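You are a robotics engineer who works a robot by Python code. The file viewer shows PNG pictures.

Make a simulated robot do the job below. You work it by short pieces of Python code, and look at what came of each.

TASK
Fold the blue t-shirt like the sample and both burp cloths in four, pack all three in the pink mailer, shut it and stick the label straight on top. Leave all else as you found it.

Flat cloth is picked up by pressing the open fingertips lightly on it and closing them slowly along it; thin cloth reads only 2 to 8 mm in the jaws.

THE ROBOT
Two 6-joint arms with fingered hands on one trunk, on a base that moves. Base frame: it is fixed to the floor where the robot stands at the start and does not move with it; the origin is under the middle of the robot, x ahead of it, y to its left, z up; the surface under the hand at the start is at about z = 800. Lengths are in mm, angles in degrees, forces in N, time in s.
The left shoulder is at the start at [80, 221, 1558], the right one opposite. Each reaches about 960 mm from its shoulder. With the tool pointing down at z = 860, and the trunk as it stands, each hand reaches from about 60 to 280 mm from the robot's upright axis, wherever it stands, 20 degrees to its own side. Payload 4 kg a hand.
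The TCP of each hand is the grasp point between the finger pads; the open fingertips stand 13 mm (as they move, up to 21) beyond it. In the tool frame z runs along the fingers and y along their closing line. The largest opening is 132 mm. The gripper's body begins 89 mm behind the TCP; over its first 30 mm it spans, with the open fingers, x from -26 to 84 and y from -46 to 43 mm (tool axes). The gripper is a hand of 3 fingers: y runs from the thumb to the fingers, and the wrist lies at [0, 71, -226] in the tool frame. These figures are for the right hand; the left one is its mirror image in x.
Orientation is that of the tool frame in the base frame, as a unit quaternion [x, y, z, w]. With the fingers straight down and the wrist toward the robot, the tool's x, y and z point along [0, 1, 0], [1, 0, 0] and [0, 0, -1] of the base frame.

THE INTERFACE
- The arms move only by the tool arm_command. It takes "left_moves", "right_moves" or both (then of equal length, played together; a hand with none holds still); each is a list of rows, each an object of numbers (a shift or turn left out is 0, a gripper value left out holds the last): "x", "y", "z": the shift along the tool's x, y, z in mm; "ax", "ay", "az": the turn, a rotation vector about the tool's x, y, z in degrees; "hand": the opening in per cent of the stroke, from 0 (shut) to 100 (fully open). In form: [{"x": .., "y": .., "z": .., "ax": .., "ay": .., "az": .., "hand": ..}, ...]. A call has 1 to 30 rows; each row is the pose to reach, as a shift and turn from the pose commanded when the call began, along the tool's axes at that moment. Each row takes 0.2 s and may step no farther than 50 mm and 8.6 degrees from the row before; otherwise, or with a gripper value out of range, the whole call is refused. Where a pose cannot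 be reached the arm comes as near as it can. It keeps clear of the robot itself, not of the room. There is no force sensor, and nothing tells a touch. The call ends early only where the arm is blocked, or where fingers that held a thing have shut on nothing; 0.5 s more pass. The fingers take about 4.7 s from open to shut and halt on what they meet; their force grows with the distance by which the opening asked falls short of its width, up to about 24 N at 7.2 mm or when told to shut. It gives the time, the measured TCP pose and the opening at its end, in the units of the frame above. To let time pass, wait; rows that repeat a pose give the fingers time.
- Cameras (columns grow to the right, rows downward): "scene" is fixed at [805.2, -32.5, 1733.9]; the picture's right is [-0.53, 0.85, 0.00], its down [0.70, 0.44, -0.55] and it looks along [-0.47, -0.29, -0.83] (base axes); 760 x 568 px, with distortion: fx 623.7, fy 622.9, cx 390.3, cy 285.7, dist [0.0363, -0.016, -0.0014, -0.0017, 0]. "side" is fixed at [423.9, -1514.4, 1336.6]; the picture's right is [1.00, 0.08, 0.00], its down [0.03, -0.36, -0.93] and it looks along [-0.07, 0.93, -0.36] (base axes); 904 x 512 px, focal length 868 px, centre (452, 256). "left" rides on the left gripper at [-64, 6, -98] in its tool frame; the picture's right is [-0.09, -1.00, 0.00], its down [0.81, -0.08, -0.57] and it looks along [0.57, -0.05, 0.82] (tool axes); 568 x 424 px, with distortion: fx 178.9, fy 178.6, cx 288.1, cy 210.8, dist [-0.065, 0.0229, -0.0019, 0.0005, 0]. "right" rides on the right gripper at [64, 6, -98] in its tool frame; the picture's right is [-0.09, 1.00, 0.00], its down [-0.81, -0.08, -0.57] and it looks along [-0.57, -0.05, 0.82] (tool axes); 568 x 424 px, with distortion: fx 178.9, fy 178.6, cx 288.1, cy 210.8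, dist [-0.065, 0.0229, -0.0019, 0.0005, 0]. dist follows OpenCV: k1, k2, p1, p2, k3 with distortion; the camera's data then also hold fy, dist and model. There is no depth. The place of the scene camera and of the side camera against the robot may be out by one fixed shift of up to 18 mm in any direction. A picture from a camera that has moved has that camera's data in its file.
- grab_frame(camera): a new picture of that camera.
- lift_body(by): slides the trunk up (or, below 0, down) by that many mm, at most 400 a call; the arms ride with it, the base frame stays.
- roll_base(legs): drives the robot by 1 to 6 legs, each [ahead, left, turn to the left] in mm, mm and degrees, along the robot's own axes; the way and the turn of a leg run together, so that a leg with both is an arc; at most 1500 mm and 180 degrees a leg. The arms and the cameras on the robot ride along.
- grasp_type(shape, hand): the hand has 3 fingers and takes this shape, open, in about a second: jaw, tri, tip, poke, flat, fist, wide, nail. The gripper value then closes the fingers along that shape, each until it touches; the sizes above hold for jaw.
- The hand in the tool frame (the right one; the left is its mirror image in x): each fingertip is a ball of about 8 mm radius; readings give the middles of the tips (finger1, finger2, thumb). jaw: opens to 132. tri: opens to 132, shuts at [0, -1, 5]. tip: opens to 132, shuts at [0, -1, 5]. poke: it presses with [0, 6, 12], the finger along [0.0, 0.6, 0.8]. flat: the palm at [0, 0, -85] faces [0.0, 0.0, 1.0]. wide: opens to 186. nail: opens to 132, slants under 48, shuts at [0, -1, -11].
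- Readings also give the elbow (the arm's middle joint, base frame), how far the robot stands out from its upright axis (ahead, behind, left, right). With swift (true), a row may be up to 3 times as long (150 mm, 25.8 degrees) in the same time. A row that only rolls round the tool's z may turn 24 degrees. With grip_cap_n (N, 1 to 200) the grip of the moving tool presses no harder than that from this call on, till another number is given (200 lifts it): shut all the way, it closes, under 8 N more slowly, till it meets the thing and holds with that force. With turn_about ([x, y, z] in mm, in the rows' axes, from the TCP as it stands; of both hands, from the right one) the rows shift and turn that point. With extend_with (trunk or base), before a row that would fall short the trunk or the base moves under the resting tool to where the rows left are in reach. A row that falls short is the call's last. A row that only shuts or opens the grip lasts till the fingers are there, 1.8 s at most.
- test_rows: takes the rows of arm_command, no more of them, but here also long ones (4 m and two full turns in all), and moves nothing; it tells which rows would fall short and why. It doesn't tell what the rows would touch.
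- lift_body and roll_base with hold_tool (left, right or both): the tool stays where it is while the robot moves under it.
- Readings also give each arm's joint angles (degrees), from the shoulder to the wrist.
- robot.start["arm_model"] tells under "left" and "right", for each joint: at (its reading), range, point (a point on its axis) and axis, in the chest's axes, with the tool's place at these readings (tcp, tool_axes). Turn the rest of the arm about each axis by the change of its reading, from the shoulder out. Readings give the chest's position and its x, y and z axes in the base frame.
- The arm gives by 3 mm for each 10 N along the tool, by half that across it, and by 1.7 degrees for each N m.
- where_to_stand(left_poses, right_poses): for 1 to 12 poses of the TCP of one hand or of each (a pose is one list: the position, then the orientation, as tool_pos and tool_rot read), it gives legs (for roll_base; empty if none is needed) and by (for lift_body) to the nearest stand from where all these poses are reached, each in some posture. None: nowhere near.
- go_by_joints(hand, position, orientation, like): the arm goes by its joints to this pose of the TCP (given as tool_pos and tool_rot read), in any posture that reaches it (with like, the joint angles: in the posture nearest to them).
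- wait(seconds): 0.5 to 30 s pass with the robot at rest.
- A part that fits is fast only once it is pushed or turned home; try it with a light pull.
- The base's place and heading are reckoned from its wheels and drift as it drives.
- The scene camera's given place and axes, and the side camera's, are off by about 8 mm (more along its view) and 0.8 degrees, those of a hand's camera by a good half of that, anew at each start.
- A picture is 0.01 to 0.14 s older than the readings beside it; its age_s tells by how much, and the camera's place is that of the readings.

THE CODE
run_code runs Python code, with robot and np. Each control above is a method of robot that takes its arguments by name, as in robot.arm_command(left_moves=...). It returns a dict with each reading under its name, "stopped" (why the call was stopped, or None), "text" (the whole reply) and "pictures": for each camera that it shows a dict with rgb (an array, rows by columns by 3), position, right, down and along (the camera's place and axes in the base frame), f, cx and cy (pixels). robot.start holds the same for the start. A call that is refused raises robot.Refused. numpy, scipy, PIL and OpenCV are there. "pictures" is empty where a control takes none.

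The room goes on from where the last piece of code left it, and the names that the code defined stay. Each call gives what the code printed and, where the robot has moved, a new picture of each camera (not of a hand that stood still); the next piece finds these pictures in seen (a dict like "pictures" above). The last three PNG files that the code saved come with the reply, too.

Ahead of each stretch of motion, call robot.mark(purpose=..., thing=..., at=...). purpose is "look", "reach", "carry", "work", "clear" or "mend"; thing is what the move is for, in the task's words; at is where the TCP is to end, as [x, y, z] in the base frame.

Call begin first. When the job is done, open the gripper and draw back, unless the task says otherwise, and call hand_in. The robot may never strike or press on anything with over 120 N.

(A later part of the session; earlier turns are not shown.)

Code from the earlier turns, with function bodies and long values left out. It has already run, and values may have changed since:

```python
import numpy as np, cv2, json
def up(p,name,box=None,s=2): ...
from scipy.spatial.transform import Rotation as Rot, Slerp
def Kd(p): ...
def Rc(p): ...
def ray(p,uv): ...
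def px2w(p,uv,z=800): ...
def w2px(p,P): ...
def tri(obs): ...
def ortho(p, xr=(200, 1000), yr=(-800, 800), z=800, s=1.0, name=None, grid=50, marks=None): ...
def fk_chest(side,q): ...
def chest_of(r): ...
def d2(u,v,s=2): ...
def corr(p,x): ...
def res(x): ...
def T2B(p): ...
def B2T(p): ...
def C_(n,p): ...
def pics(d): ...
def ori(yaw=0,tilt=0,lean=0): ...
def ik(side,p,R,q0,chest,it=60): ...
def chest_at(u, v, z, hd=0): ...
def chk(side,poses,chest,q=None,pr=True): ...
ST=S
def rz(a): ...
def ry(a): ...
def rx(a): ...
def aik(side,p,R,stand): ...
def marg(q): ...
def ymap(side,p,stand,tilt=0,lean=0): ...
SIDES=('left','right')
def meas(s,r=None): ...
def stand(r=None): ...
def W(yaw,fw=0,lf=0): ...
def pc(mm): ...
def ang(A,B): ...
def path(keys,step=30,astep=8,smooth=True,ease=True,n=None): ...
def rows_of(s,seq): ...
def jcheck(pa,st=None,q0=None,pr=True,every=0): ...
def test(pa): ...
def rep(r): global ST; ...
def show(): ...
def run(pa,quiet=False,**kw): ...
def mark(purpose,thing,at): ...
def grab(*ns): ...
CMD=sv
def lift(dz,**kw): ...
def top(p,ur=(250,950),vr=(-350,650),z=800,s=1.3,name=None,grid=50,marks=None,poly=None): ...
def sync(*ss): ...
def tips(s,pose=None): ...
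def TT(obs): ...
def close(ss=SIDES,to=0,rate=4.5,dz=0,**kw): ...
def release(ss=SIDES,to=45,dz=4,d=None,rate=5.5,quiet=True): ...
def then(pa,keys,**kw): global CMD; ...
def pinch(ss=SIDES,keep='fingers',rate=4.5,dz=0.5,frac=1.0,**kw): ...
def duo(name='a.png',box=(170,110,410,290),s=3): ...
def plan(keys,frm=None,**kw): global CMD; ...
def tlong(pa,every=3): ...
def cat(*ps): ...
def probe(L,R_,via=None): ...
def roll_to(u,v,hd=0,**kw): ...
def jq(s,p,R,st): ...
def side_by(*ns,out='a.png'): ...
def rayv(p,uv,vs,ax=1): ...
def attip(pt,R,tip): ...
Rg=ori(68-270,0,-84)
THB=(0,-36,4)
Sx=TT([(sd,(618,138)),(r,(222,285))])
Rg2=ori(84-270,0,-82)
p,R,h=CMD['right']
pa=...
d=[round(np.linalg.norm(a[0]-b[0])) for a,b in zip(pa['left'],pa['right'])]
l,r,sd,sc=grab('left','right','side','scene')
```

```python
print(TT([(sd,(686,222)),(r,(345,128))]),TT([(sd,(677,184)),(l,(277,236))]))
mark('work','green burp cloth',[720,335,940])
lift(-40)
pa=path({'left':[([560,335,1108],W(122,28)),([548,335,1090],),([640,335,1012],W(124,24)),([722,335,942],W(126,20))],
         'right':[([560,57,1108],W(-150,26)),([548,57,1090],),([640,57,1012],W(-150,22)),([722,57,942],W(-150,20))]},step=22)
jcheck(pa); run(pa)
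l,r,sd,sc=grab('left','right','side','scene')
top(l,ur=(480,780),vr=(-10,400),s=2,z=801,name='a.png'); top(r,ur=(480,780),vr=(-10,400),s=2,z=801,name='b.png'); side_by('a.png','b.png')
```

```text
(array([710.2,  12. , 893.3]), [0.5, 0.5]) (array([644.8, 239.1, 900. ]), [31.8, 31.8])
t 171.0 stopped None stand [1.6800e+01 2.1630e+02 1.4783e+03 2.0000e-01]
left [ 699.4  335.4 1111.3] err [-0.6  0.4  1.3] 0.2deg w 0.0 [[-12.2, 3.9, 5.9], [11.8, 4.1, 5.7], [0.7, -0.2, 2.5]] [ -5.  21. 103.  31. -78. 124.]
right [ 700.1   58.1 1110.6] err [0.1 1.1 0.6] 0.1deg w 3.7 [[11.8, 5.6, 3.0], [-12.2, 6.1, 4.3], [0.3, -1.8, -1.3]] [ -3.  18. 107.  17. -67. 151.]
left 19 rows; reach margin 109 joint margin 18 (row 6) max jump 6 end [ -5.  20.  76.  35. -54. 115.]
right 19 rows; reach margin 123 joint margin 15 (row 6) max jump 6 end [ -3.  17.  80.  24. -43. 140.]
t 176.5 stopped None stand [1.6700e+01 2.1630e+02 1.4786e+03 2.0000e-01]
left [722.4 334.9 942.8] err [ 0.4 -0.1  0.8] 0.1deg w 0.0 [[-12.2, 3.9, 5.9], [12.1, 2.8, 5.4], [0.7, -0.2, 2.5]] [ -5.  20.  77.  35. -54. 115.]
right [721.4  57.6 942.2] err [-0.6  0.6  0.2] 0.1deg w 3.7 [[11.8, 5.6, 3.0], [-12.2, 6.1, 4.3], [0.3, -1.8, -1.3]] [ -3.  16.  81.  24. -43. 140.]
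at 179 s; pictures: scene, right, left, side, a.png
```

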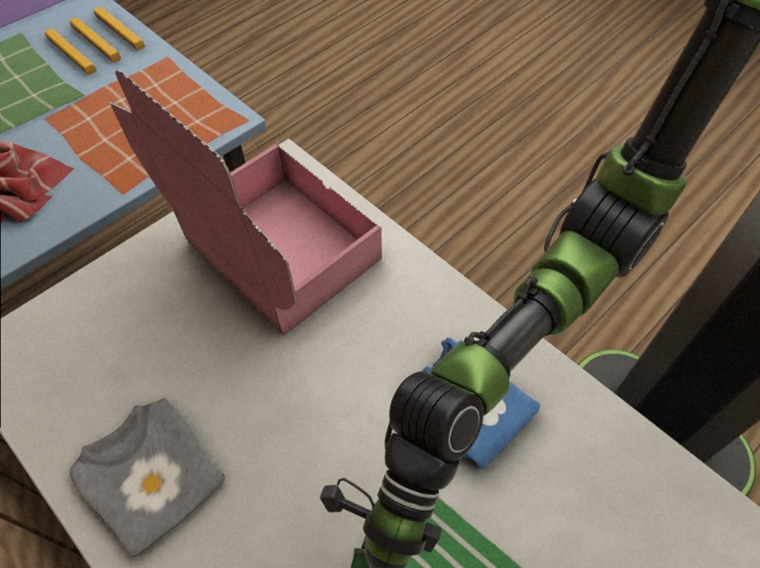

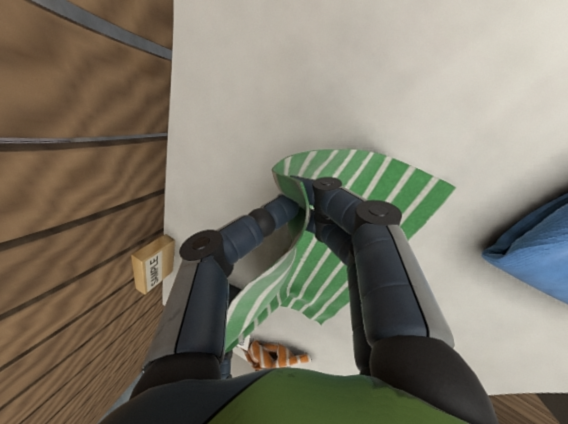

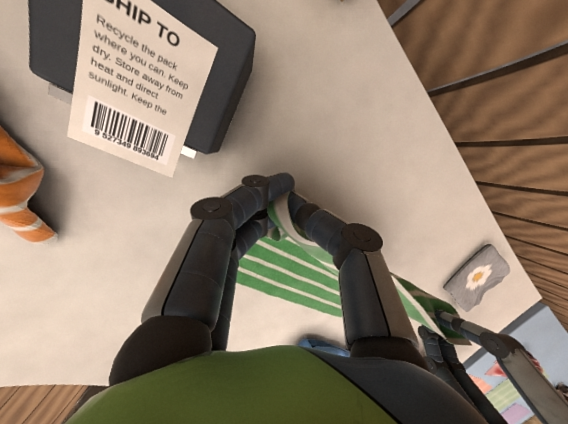

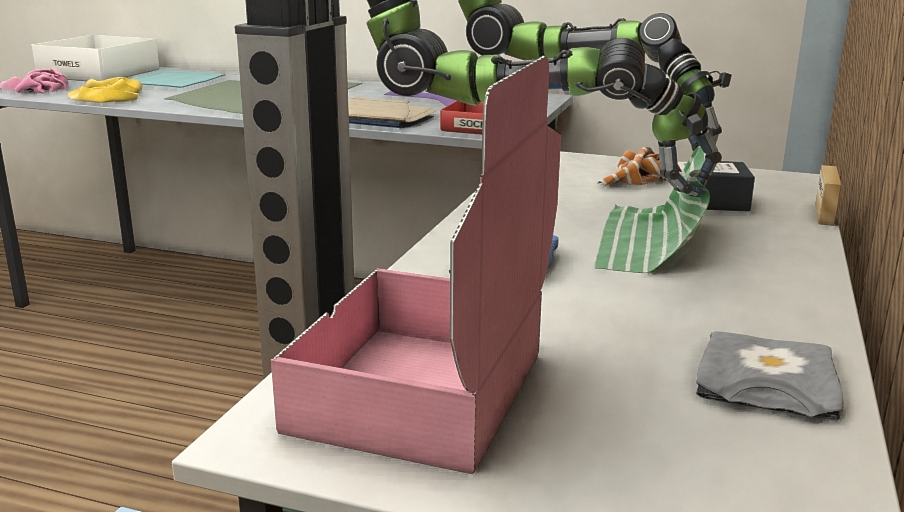

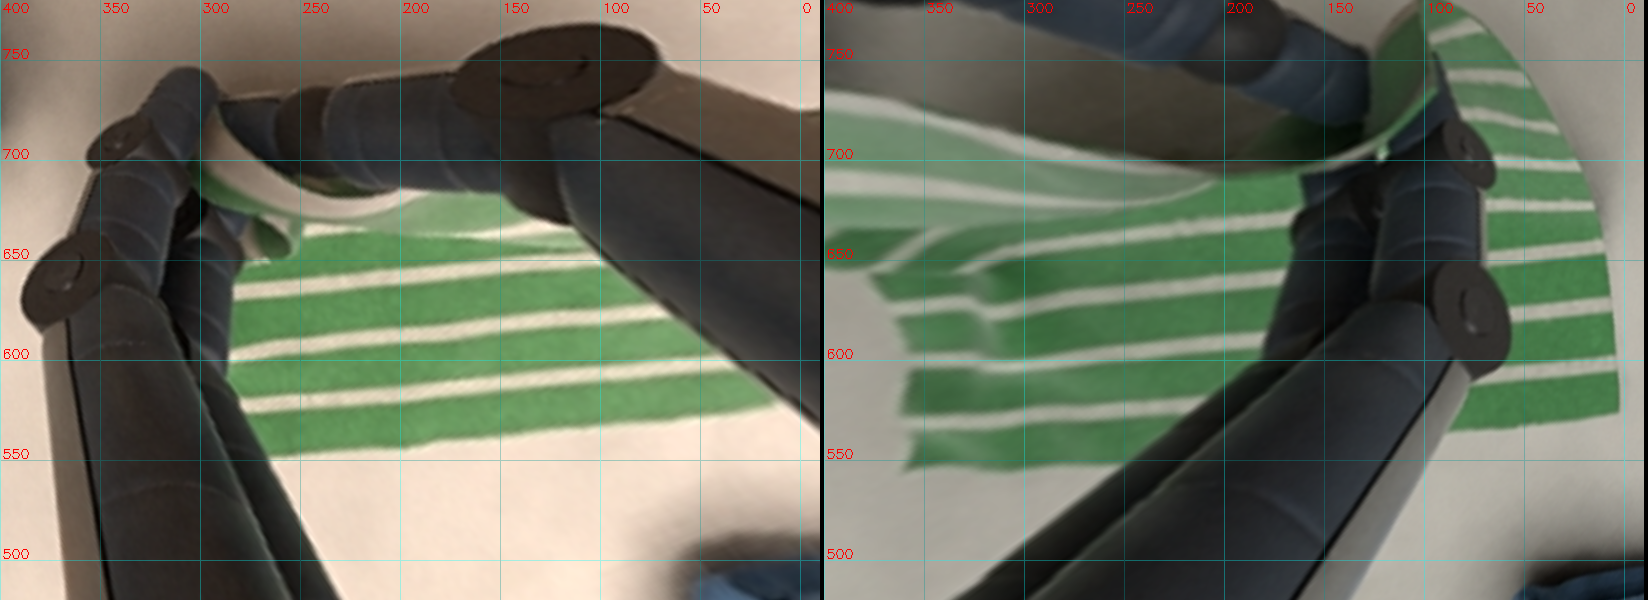

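```python
pa=path({'left':[([716,325,895],W(128,18)),([665,318,885],W(130,22)),([610,315,858],W(134,26)),([574,314,826],W(138,30))],
         'right':[([742,47,895],W(-152,18)),([695,39,885],W(-153,22)),([643,36,858],W(-154,26)),([607,35,826],W(-155,30))]},step=18)
jcheck(pa); mark('work','green burp cloth',[574,314,826]); run(pa)
l,r,sd,sc=grab('left','right','side','scene')
top(l,ur=(480,780),vr=(170,420),s=2.4,z=804,name='a.png'); top(r,ur=(480,780),vr=(-40,210),s=2.4,z=804,name='b.png'); up(sd,'c.png',box=(580,180,730,290),s=4);side_by('a.png','b.png','c.png')
```

```text
left 13 rows; reach margin 84 joint margin 55 (row 7) max jump 5 end [-14.  -6.  84.  44. -19. 109.]
right 13 rows; reach margin 79 joint margin 33 (row 0) max jump 8 end [ -1.  -4.  81.  56. -17. 106.]
t 183.6 stopped None stand [1.6800e+01 2.1630e+02 1.4786e+03 2.0000e-01]
left [573.9 313.7 826. ] err [-0.1 -0.3  0. ] 0.2deg w 0.0 [[-12.2, 3.9, 5.9], [11.9, 3.3, 6.0], [0.7, 1.4, 2.9]] [-14.  -6.  84.  45. -19. 109.]
right [606.8  36.1 825.7] err [-0.2  1.1 -0.3] 0.2deg w 3.7 [[11.8, 5.6, 3.0], [-12.2, 6.1, 4.3], [0.3, -1.8, -1.3]] [ -2.  -4.  81.  55. -17. 108.]
at 184 s; pictures: scene, right, left, side, a.png
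```

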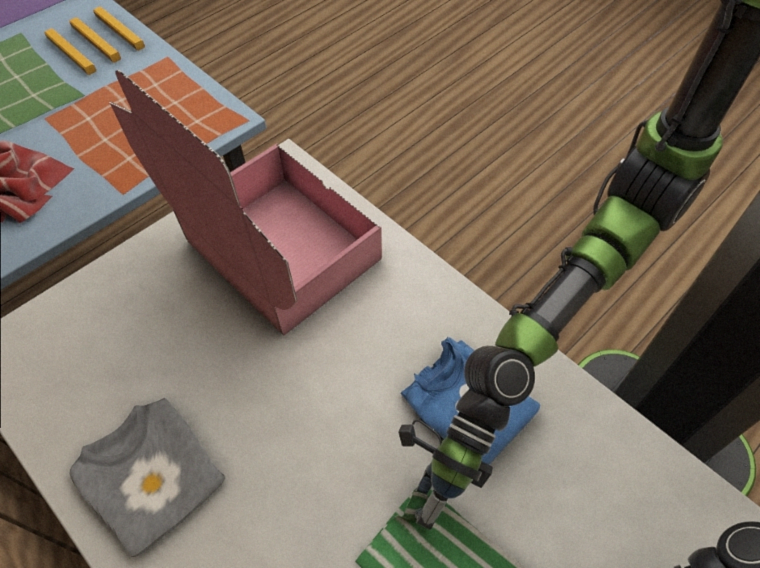

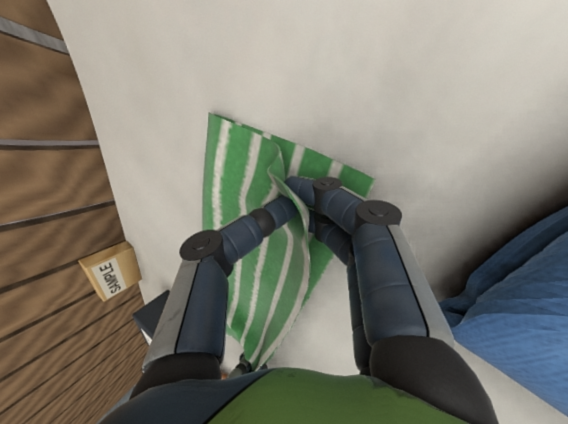

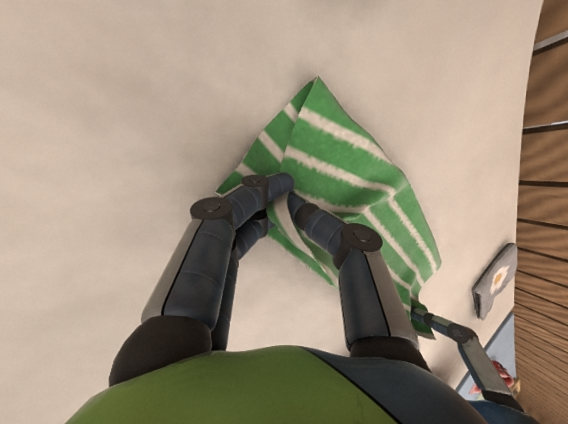

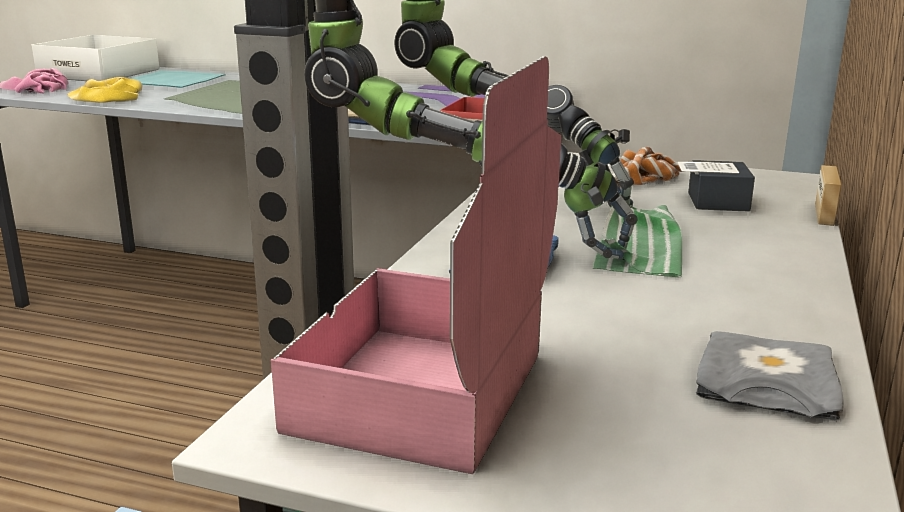

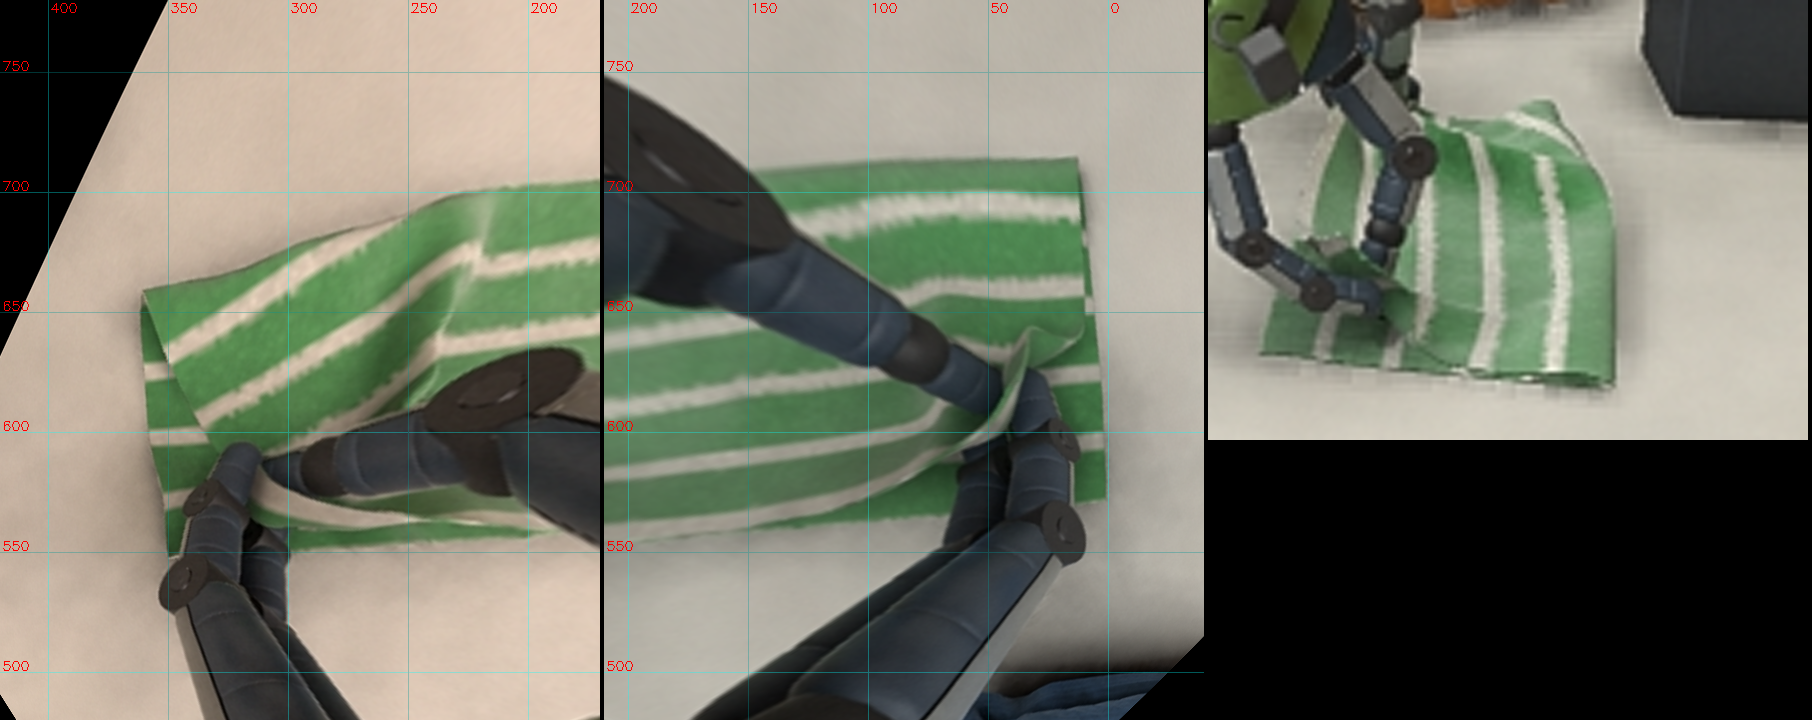

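```python
run(path({'left':[([588,320,832],),([596,322,826],)],'right':[([607,36,825],),([606,36,823],)]},step=10),quiet=True)
mark('clear','green burp cloth',[575,325,900])
def seq(keys): return {s:[(np.array(k[0],float),k[1],k[2]) for k in ks] for s,ks in keys.items()}
def lin(s,p1,R1,h1,n,h0=None):
    p0,R0_,hh=CMD[s]; h0=hh if h0 is None else h0; sl=Slerp([0,1],Rot.from_matrix([R0_,R1]))
    return [(p0+(np.array(p1)-p0)*(i+1)/n,sl((i+1)/n).as_matrix(),h1) for i in range(n)]
pa={'left':lin('left',[584,329,828],W(138,16),pc(32),6),'right':lin('right',[592,32,824],W(-155,14),pc(32),6)}
pb=plan({'left':[([568,336,832],W(138,12)),([566,336,880],W(138,10))],'right':[([572,26,826],W(-155,10)),([570,26,880],W(-152,8))]},pa,step=14,smooth=False)
al=cat(pa,pb); jcheck(al); run(al)
l,r,sd,sc=grab('left','right','side','scene')
top(l,ur=(480,780),vr=(170,420),s=2.4,z=804,name='a.png'); top(r,ur=(480,780),vr=(-40,210),s=2.4,z=804,name='b.png'); up(sd,'c.png',box=(580,180,730,290),s=4);side_by('a.png','b.png','c.png')
```

```text
left 13 rows; reach margin 129 joint margin 36 (row 12) max jump 6 end [ -8.  -0.  95.  25. -53. 136.]
right 13 rows; reach margin 127 joint margin 29 (row 12) max jump 9 end [  1.  -1.  96.  23. -53. 143.]
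t 188.0 stopped None stand [1.6700e+01 2.1630e+02 1.4786e+03 2.0000e-01]
left [565.5 335.8 880.4] err [-0.5 -0.2  0.4] 0.5deg w 32.5 [[-12.2, 24.1, 5.3], [12.1, 24.1, 5.3], [-0.2, -25.2, 3.7]] [ -8.  -1.  96.  26. -53. 136.]
right [569.4  27.2 880.2] err [-0.6  1.2  0.2] 0.2deg w 31.0 [[12.0, 23.9, 6.4], [-11.3, 23.4, 5.0], [0.6, -24.9, 4.2]] [  0.  -1.  96.  22. -53. 144.]
at 188 s; pictures: scene, right, left, side, a.png
```

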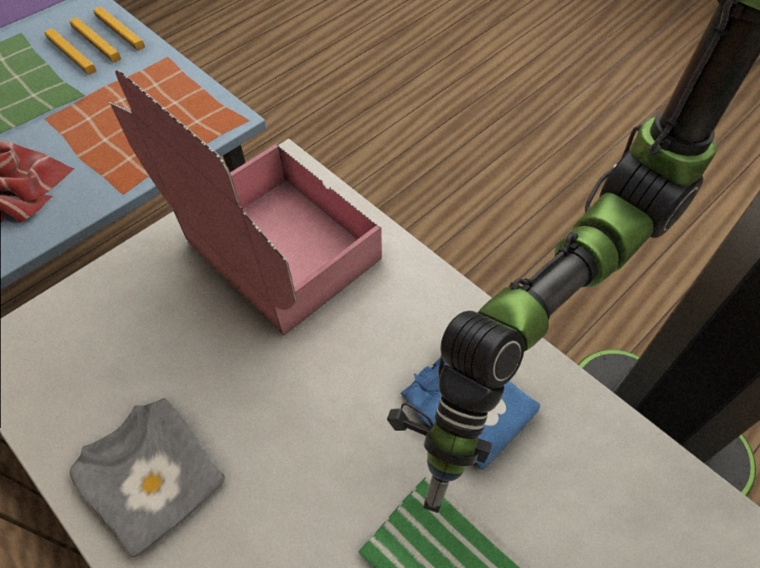

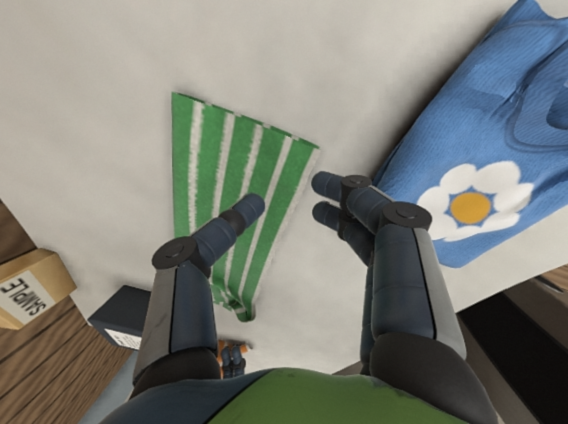

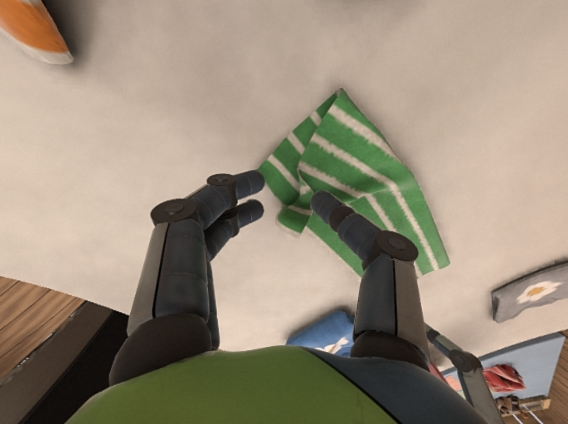

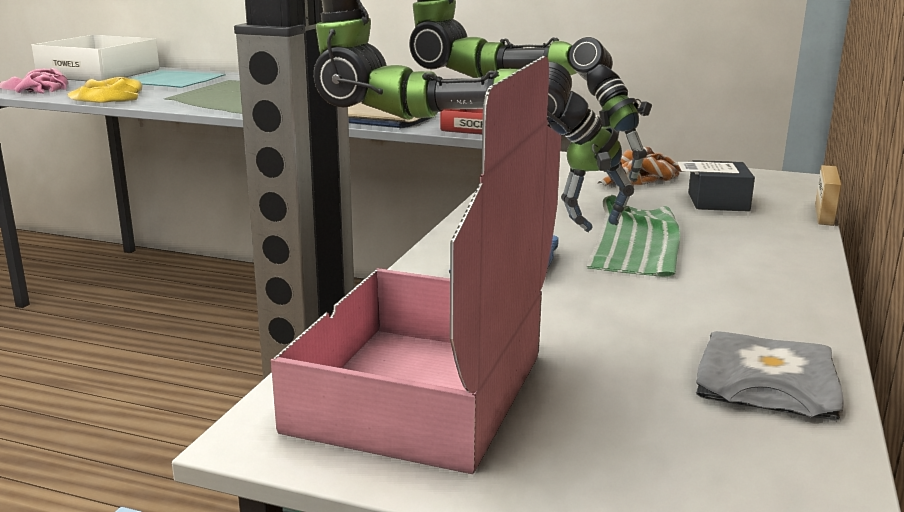

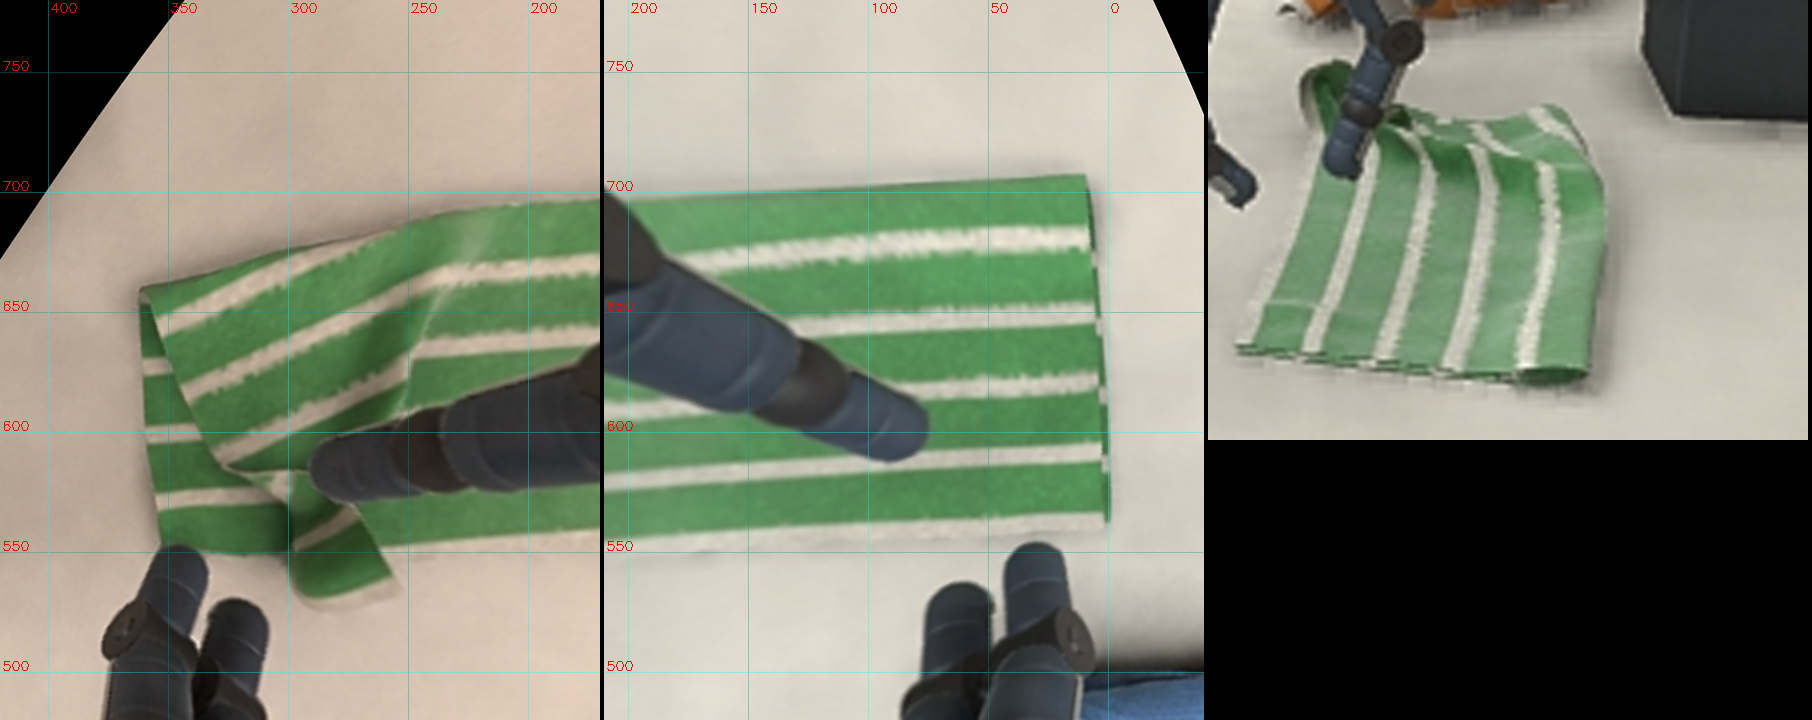

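```python
print(TT([(l,(297,237)),(r,(240,320))]),TT([(l,(297,237)),(sd,(606,205))]))
mark('mend','green burp cloth',[566,355,825])
Rw_=W(158,0,22)
def lowtip(R,tps=((12,8,5),(-12,8,5),(0,-9,4))): return min((R@np.array(t))[2] for t in tps)-8.7
z0=804.5-lowtip(Rw_); print(z0)
pa={'left':path({'left':[([566,270,880],W(150,5,12),0),([564,228,850],Rw_),([562,226,z0+1],),([561,262,z0],),([560,310,z0],),([560,352,z0+3],),([562,362,880],W(150,6,5))]},step=20)['left']}
pa['left']=[(p,R,0.) for p,R,h in pa['left']]
jcheck(pa); tlong(pa,3); run(pa)
l,r,sd=grab('left','right','side')
top(l,ur=(480,780),vr=(170,420),s=2.4,z=804,name='a.png'); up(sd,'c.png',box=(580,180,730,290),s=5);side_by('a.png','c.png')
```

```text
(array([550.8, 286.4, 845.7]), [4.7, 4.7]) (array([541.6, 272.2, 827.4]), [1.2, 1.2])
820.8812286969426
left 18 rows; reach margin 70 joint margin -7 (row 13) max jump 357 end [ -9.   0.  95.  11. -54. 153.]
[2, 5, 8, 11, 14, 17] left hand would fall short: row 2, 3, 4, 5 (row 2: joint 6 at its end (1 is at the shoulder); short by 40.0 mm and 10.0 degrees; another posture of the arm reaches the last pose; with extend_with the robot looks for a place from which the rows are in reach)
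t 189.5 stopped None stand [1.6700e+01 2.1630e+02 1.4786e+03 2.0000e-01]
left [566.2 268.9 880.3] err [  4.2 -93.1   0.3] 7.4deg w 0.0 [[-11.6, 4.7, 6.6], [12.3, 8.3, 4.9], [0.7, -5.9, 3.5]] [-25.   7.  88.  -9. -56. 173.]
right [569.2  27.1 880.3] err [-0.8  1.1  0.3] 0.2deg w 31.0 [[12.0, 23.9, 6.4], [-11.3, 23.4, 5.0], [0.6, -24.9, 4.2]] [  0.  -1.  96.  22. -53. 144.]
at 190 s; pictures: scene, left, side, a.png
```

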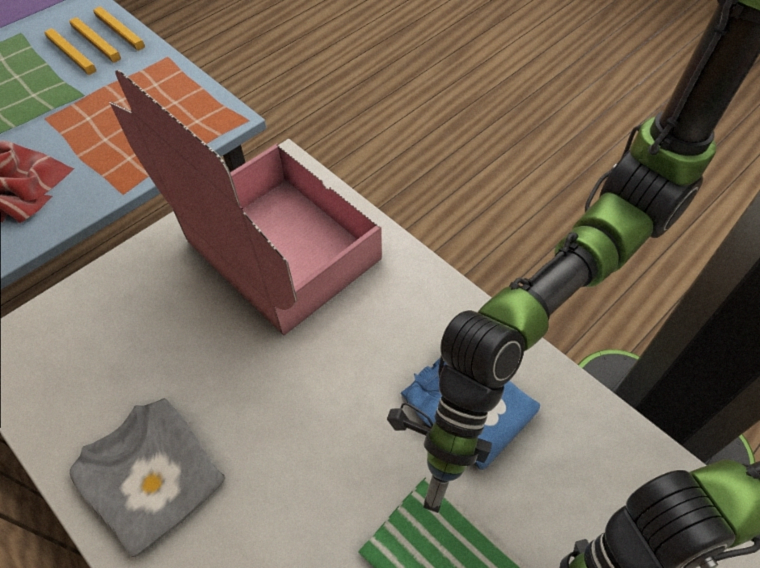

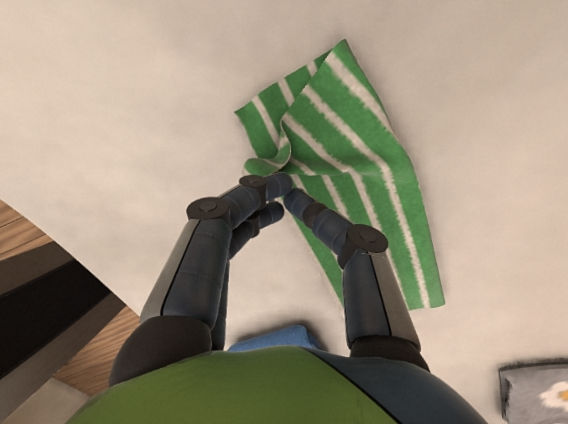

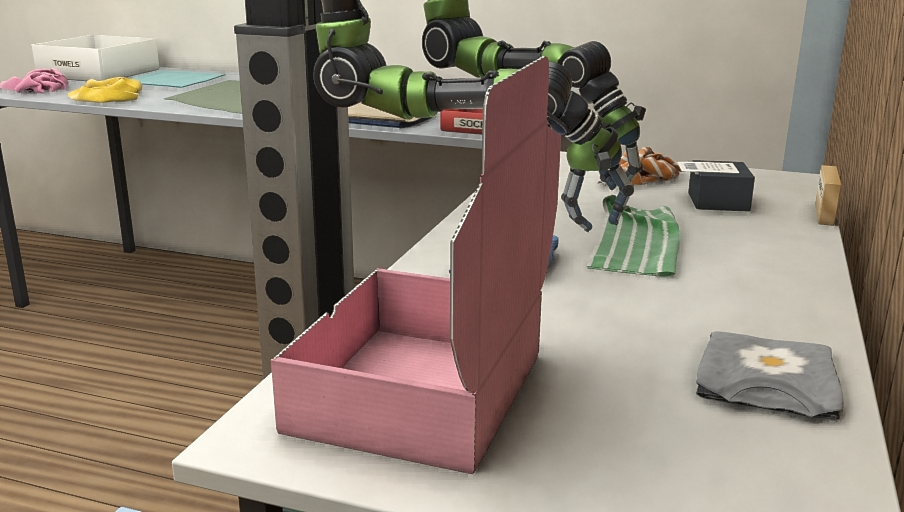

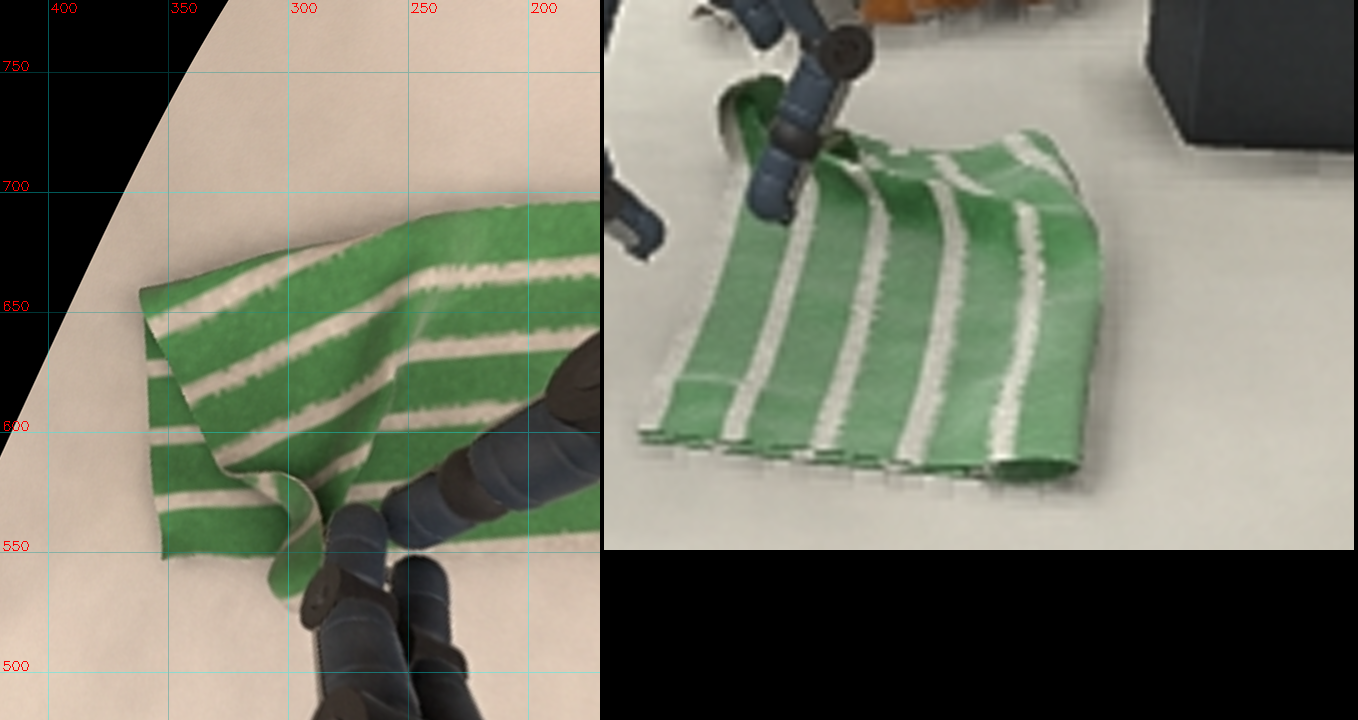

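```python
print(ST['text'][-900:])
for s in SIDES: CMD[s][0]=meas(s)[0]
CMD['left'][1]=meas('left')[1]
def okpath(pa,every=2):
    N=len(next(iter(pa.values()))); idx=sorted(set(range(N-1,-1,-max(every,int(np.ceil(N/30))))))
    t=robot.test_rows(**{s+'_moves':rows_of(s,[q[i] for i in idx]) for s,q in pa.items()})['text']
    if 'every row is in reach' not in t: print('NOT RUN',idx,t.split('fingertips')[0][:700]); return False
    return True
def run(pa,quiet=False,check=True,**kw):
    if check and not okpath(pa): raise RuntimeError('path not in reach')
    N=len(next(iter(pa.values()))); k=int(np.ceil(N/30)); b=np.linspace(0,N,k+1).round().astype(int)
    for i,j in zip(b[:-1],b[1:]):
        r=robot.arm_command(**{s+'_moves':rows_of(s,q[i:j]) for s,q in pa.items()},**kw); rep(r)
        for s,q in pa.items(): CMD[s]=[np.array(q[j-1][0]),q[j-1][1],q[j-1][2]]
        bad=r['stopped'] or 'short' in r['text'] or any(np.linalg.norm(meas(s)[0]-CMD[s][0])>15 for s in pa)
        if bad:
            print('STOPPED',r['stopped'],[x for x in r['text'].split('\n') if 'short' in x or 'commanded' in x])
            for s in pa: CMD[s][:2]=meas(s)
            show(); raise RuntimeError('stopped')
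    if not quiet: show()
    return True
Rw_=W(128,5,20)
z0=804.5-lowtip(Rw_); print(z0,[(Rw_@np.array(t)).round() for t in((12,8,5),(-12,8,5),(0,-9,4))])
pa=path({'left':[([556,232,858],Rw_,0),([553,226,z0+1],),([553,262,z0],),([556,310,z0],),([560,352,z0+3],),([562,362,880],W(135,6,5))]},step=20)
jcheck(pa); print(okpath(pa))
```

```text
8.3, 4.9], [0.7, -5.9, 3.5]]
left_joint angles: [-25.4, 6.9, 0.0, 88.1, -8.6, -56.1, 172.8]
left_elbow: [266.0, 348.0, 1111.0]
left hand out of reach, approached as far as the arm can: row 5 (row 5: joint 6 at its end (1 is at the shoulder); short by 22.0 mm and 5.0 degrees)
right_tool_pos: [558.7, -112.4, 880.3]
right_tool_rot: [0.786, -0.614, 0.065, -0.028]
right_gripper_width: 31.0
right_shape: jaw
right_fingertips: [[12.0, 23.9, 6.4], [-11.3, 23.4, 5.0], [0.6, -24.9, 4.2]]
right_joint angles: [0.5, -1.3, 0.0, 96.4, 22.5, -52.7, 143.5]
right_elbow: [125.0, -36.0, 1103.0]
left joints allow a turn about the tool's z of: [120.0, 0.0]
trunk travel left (down, up): [-730.0, 110.0]
robot x, y, heading: [68.9, 205.7, -13.9]
stands out: [610.0, 290.0, 320.0, 290.0]
chest position: [73.7, 204.2, 1478.6]
chest axes: [[0.9709, -0.2396, -0.0018], [0.2396, 0.9709, 0.0002], [0.0017, -0.0006, 1.0]]
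819.4781565608844 [array([-14.,   1.,  -6.]), array([ 5., 15.,  0.]), array([ 6., -5., -6.])]
left 16 rows; reach margin 93 joint margin 2 (row 0) max jump 6 end [ -7.   2.  94.  22. -60. 134.]
True
at 190 s; pictures: scene, side
```

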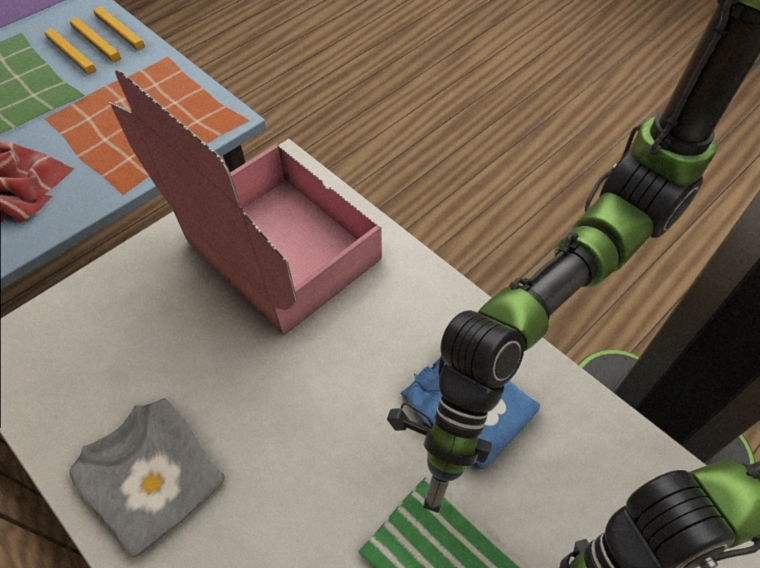

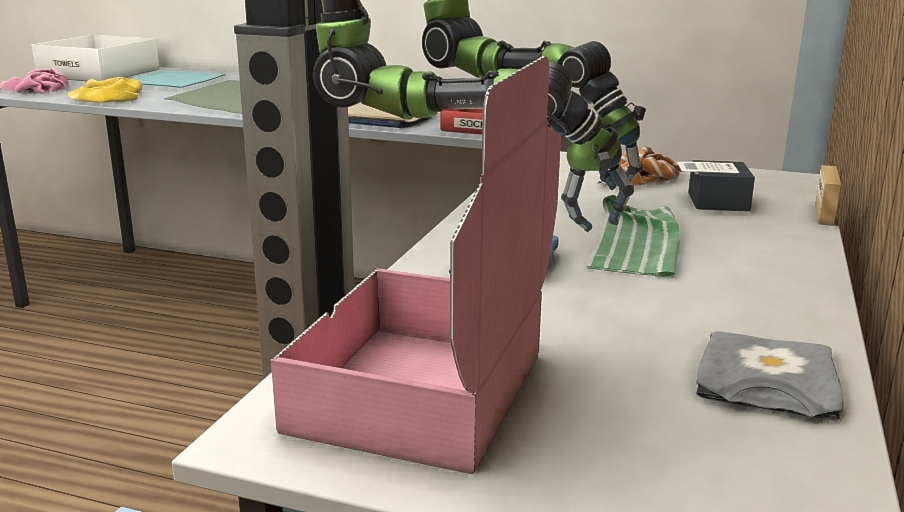

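```python
pa=path({'left':[([556,232,862],Rw_,0)]},step=20); run(pa)
if np.linalg.norm(meas('left')[0]-CMD['left'][0])<2.5 and ang(meas('left')[1],CMD['left'][1])<1.2:
    run(path({'left':[([553,226,z0+1],),([553,262,z0],),([556,310,z0],),([560,352,z0+3],),([562,362,880],W(135,6,5))]},step=20))
l,r,sd=grab('left','right','side')
top(l,ur=(480,780),vr=(170,420),s=2.4,z=804,name='a.png'); up(sd,'c.png',box=(580,180,730,290),s=5);side_by('a.png','c.png')
```

```text
t 191.0 stopped None stand [1.6700e+01 2.1630e+02 1.4786e+03 2.0000e-01]
left [555.7 231.2 862.3] err [-0.3 -0.8  0.3] 0.2deg w 0.0 [[-12.2, 3.8, 5.3], [12.3, 6.3, 4.3], [0.1, -4.0, 2.5]] [-31.  11.  80.  -3. -60. 153.]
right [569.5  26.9 880.1] err [ 0.3 -0.2 -0.2] 0.2deg w 31.0 [[12.0, 23.9, 6.4], [-11.3, 23.4, 5.0], [0.6, -24.9, 4.2]] [  0.  -1.  96.  22. -53. 144.]
t 194.1 stopped None stand [1.6700e+01 2.1630e+02 1.4786e+03 2.0000e-01]
left [561.9 361.8 879.7] err [-0.1 -0.2 -0.3] 0.5deg w 0.0 [[-11.4, 1.9, 3.9], [12.1, 4.3, 2.4], [-0.7, 0.4, 1.3]] [ -7.   1.  95.  22. -60. 133.]
right [569.4  27.1 880.1] err [ 0.2  0.  -0.2] 0.2deg w 31.0 [[12.0, 23.9, 6.4], [-11.3, 23.4, 5.0], [0.6, -24.9, 4.2]] [  0.  -1.  96.  22. -53. 144.]
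at 194 s; pictures: scene, left, side, a.png
```

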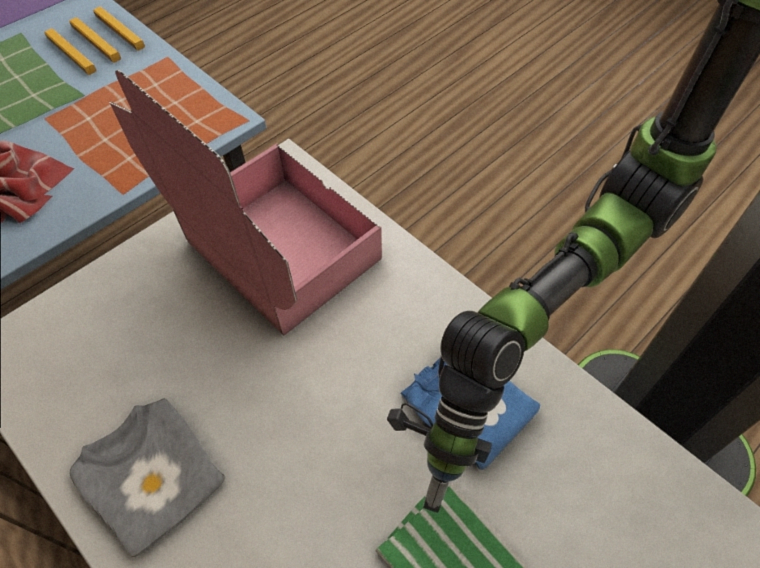

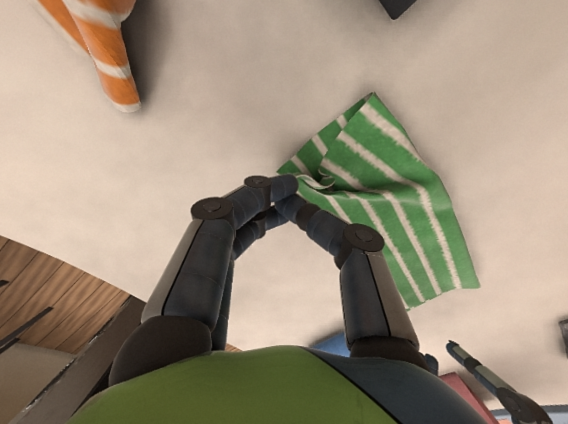

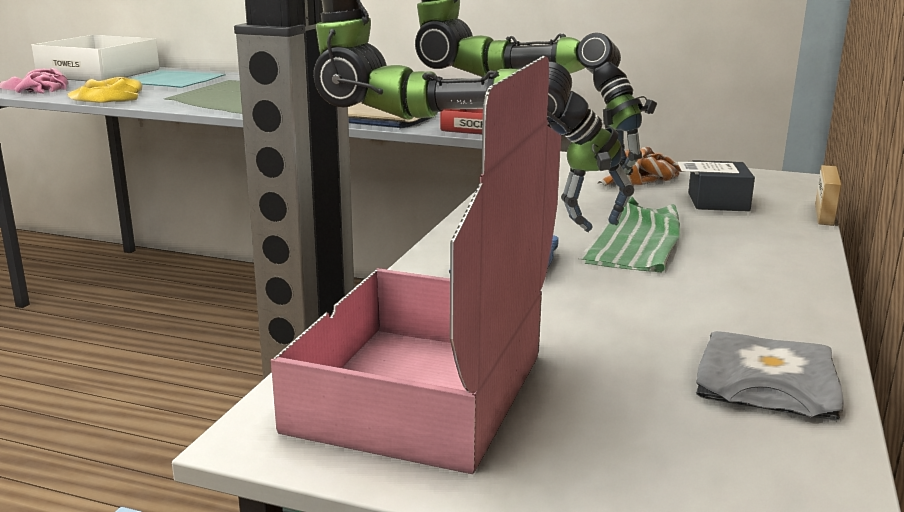

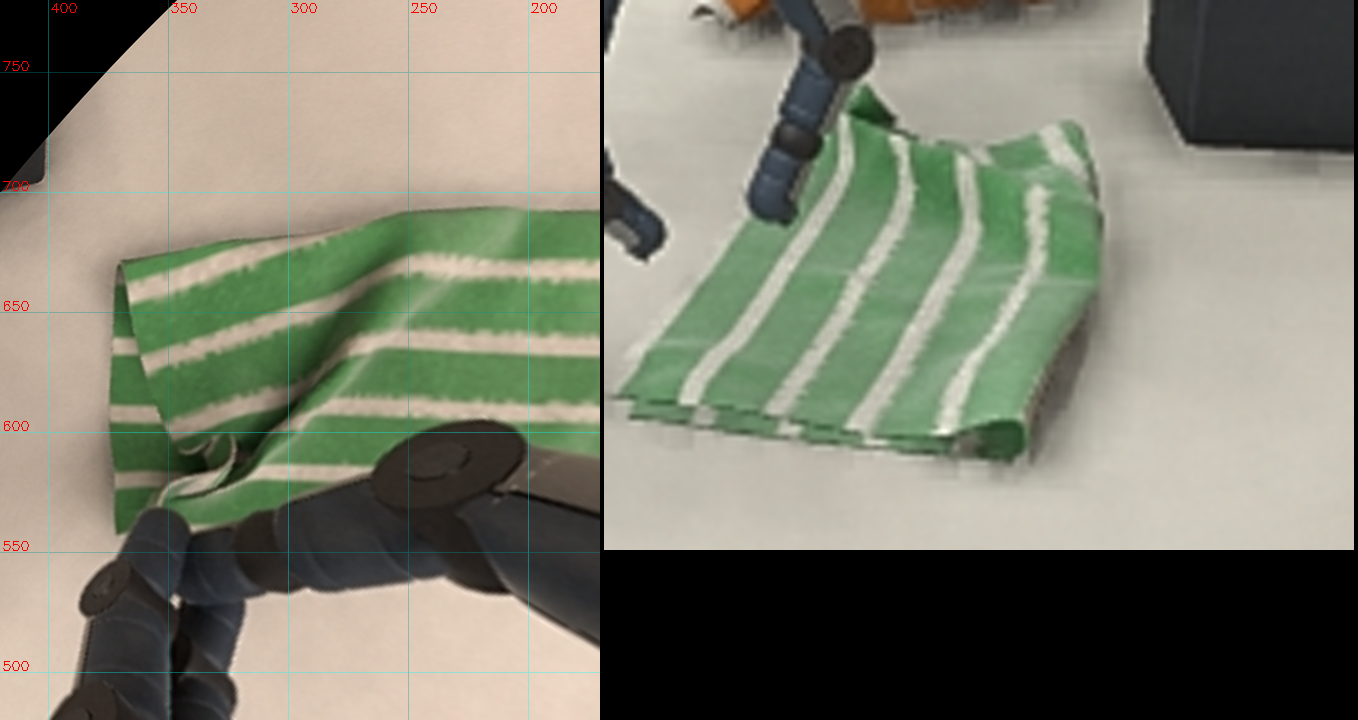

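```python
l0=l
run(path({'left':[([575,340,872],W(140,3,0),pc(45))]},n=4))
l,r,sd,sc=grab('left','right','side','scene')
up(l0,'b.png',box=(270,120,380,230),s=6); up(l,'c.png',box=(240,100,370,230),s=5.5); up(r,'d.png',box=(190,270,280,340),s=6); side_by('b.png','c.png','d.png')
top(r,ur=(500,740),vr=(-20,400),s=2.4,z=803,name='b.png')
```

```text
t 195.6 stopped None stand [1.6700e+01 2.1630e+02 1.4786e+03 2.0000e-01]
left [575.2 339.6 872.1] err [ 0.2 -0.4  0.1] 0.1deg w 45.3 [[-12.4, 29.8, 5.1], [12.2, 31.2, 5.9], [0.0, -31.4, 4.2]] [ -8.   5.  90.  24. -58. 140.]
right [569.3  27.1 880.3] err [0.1 0.  0. ] 0.2deg w 31.0 [[12.0, 23.9, 6.4], [-11.3, 23.4, 5.0], [0.6, -24.9, 4.2]] [  0.  -1.  96.  22. -53. 144.]
at 196 s; pictures: scene, left, side, a.png, b.png
```

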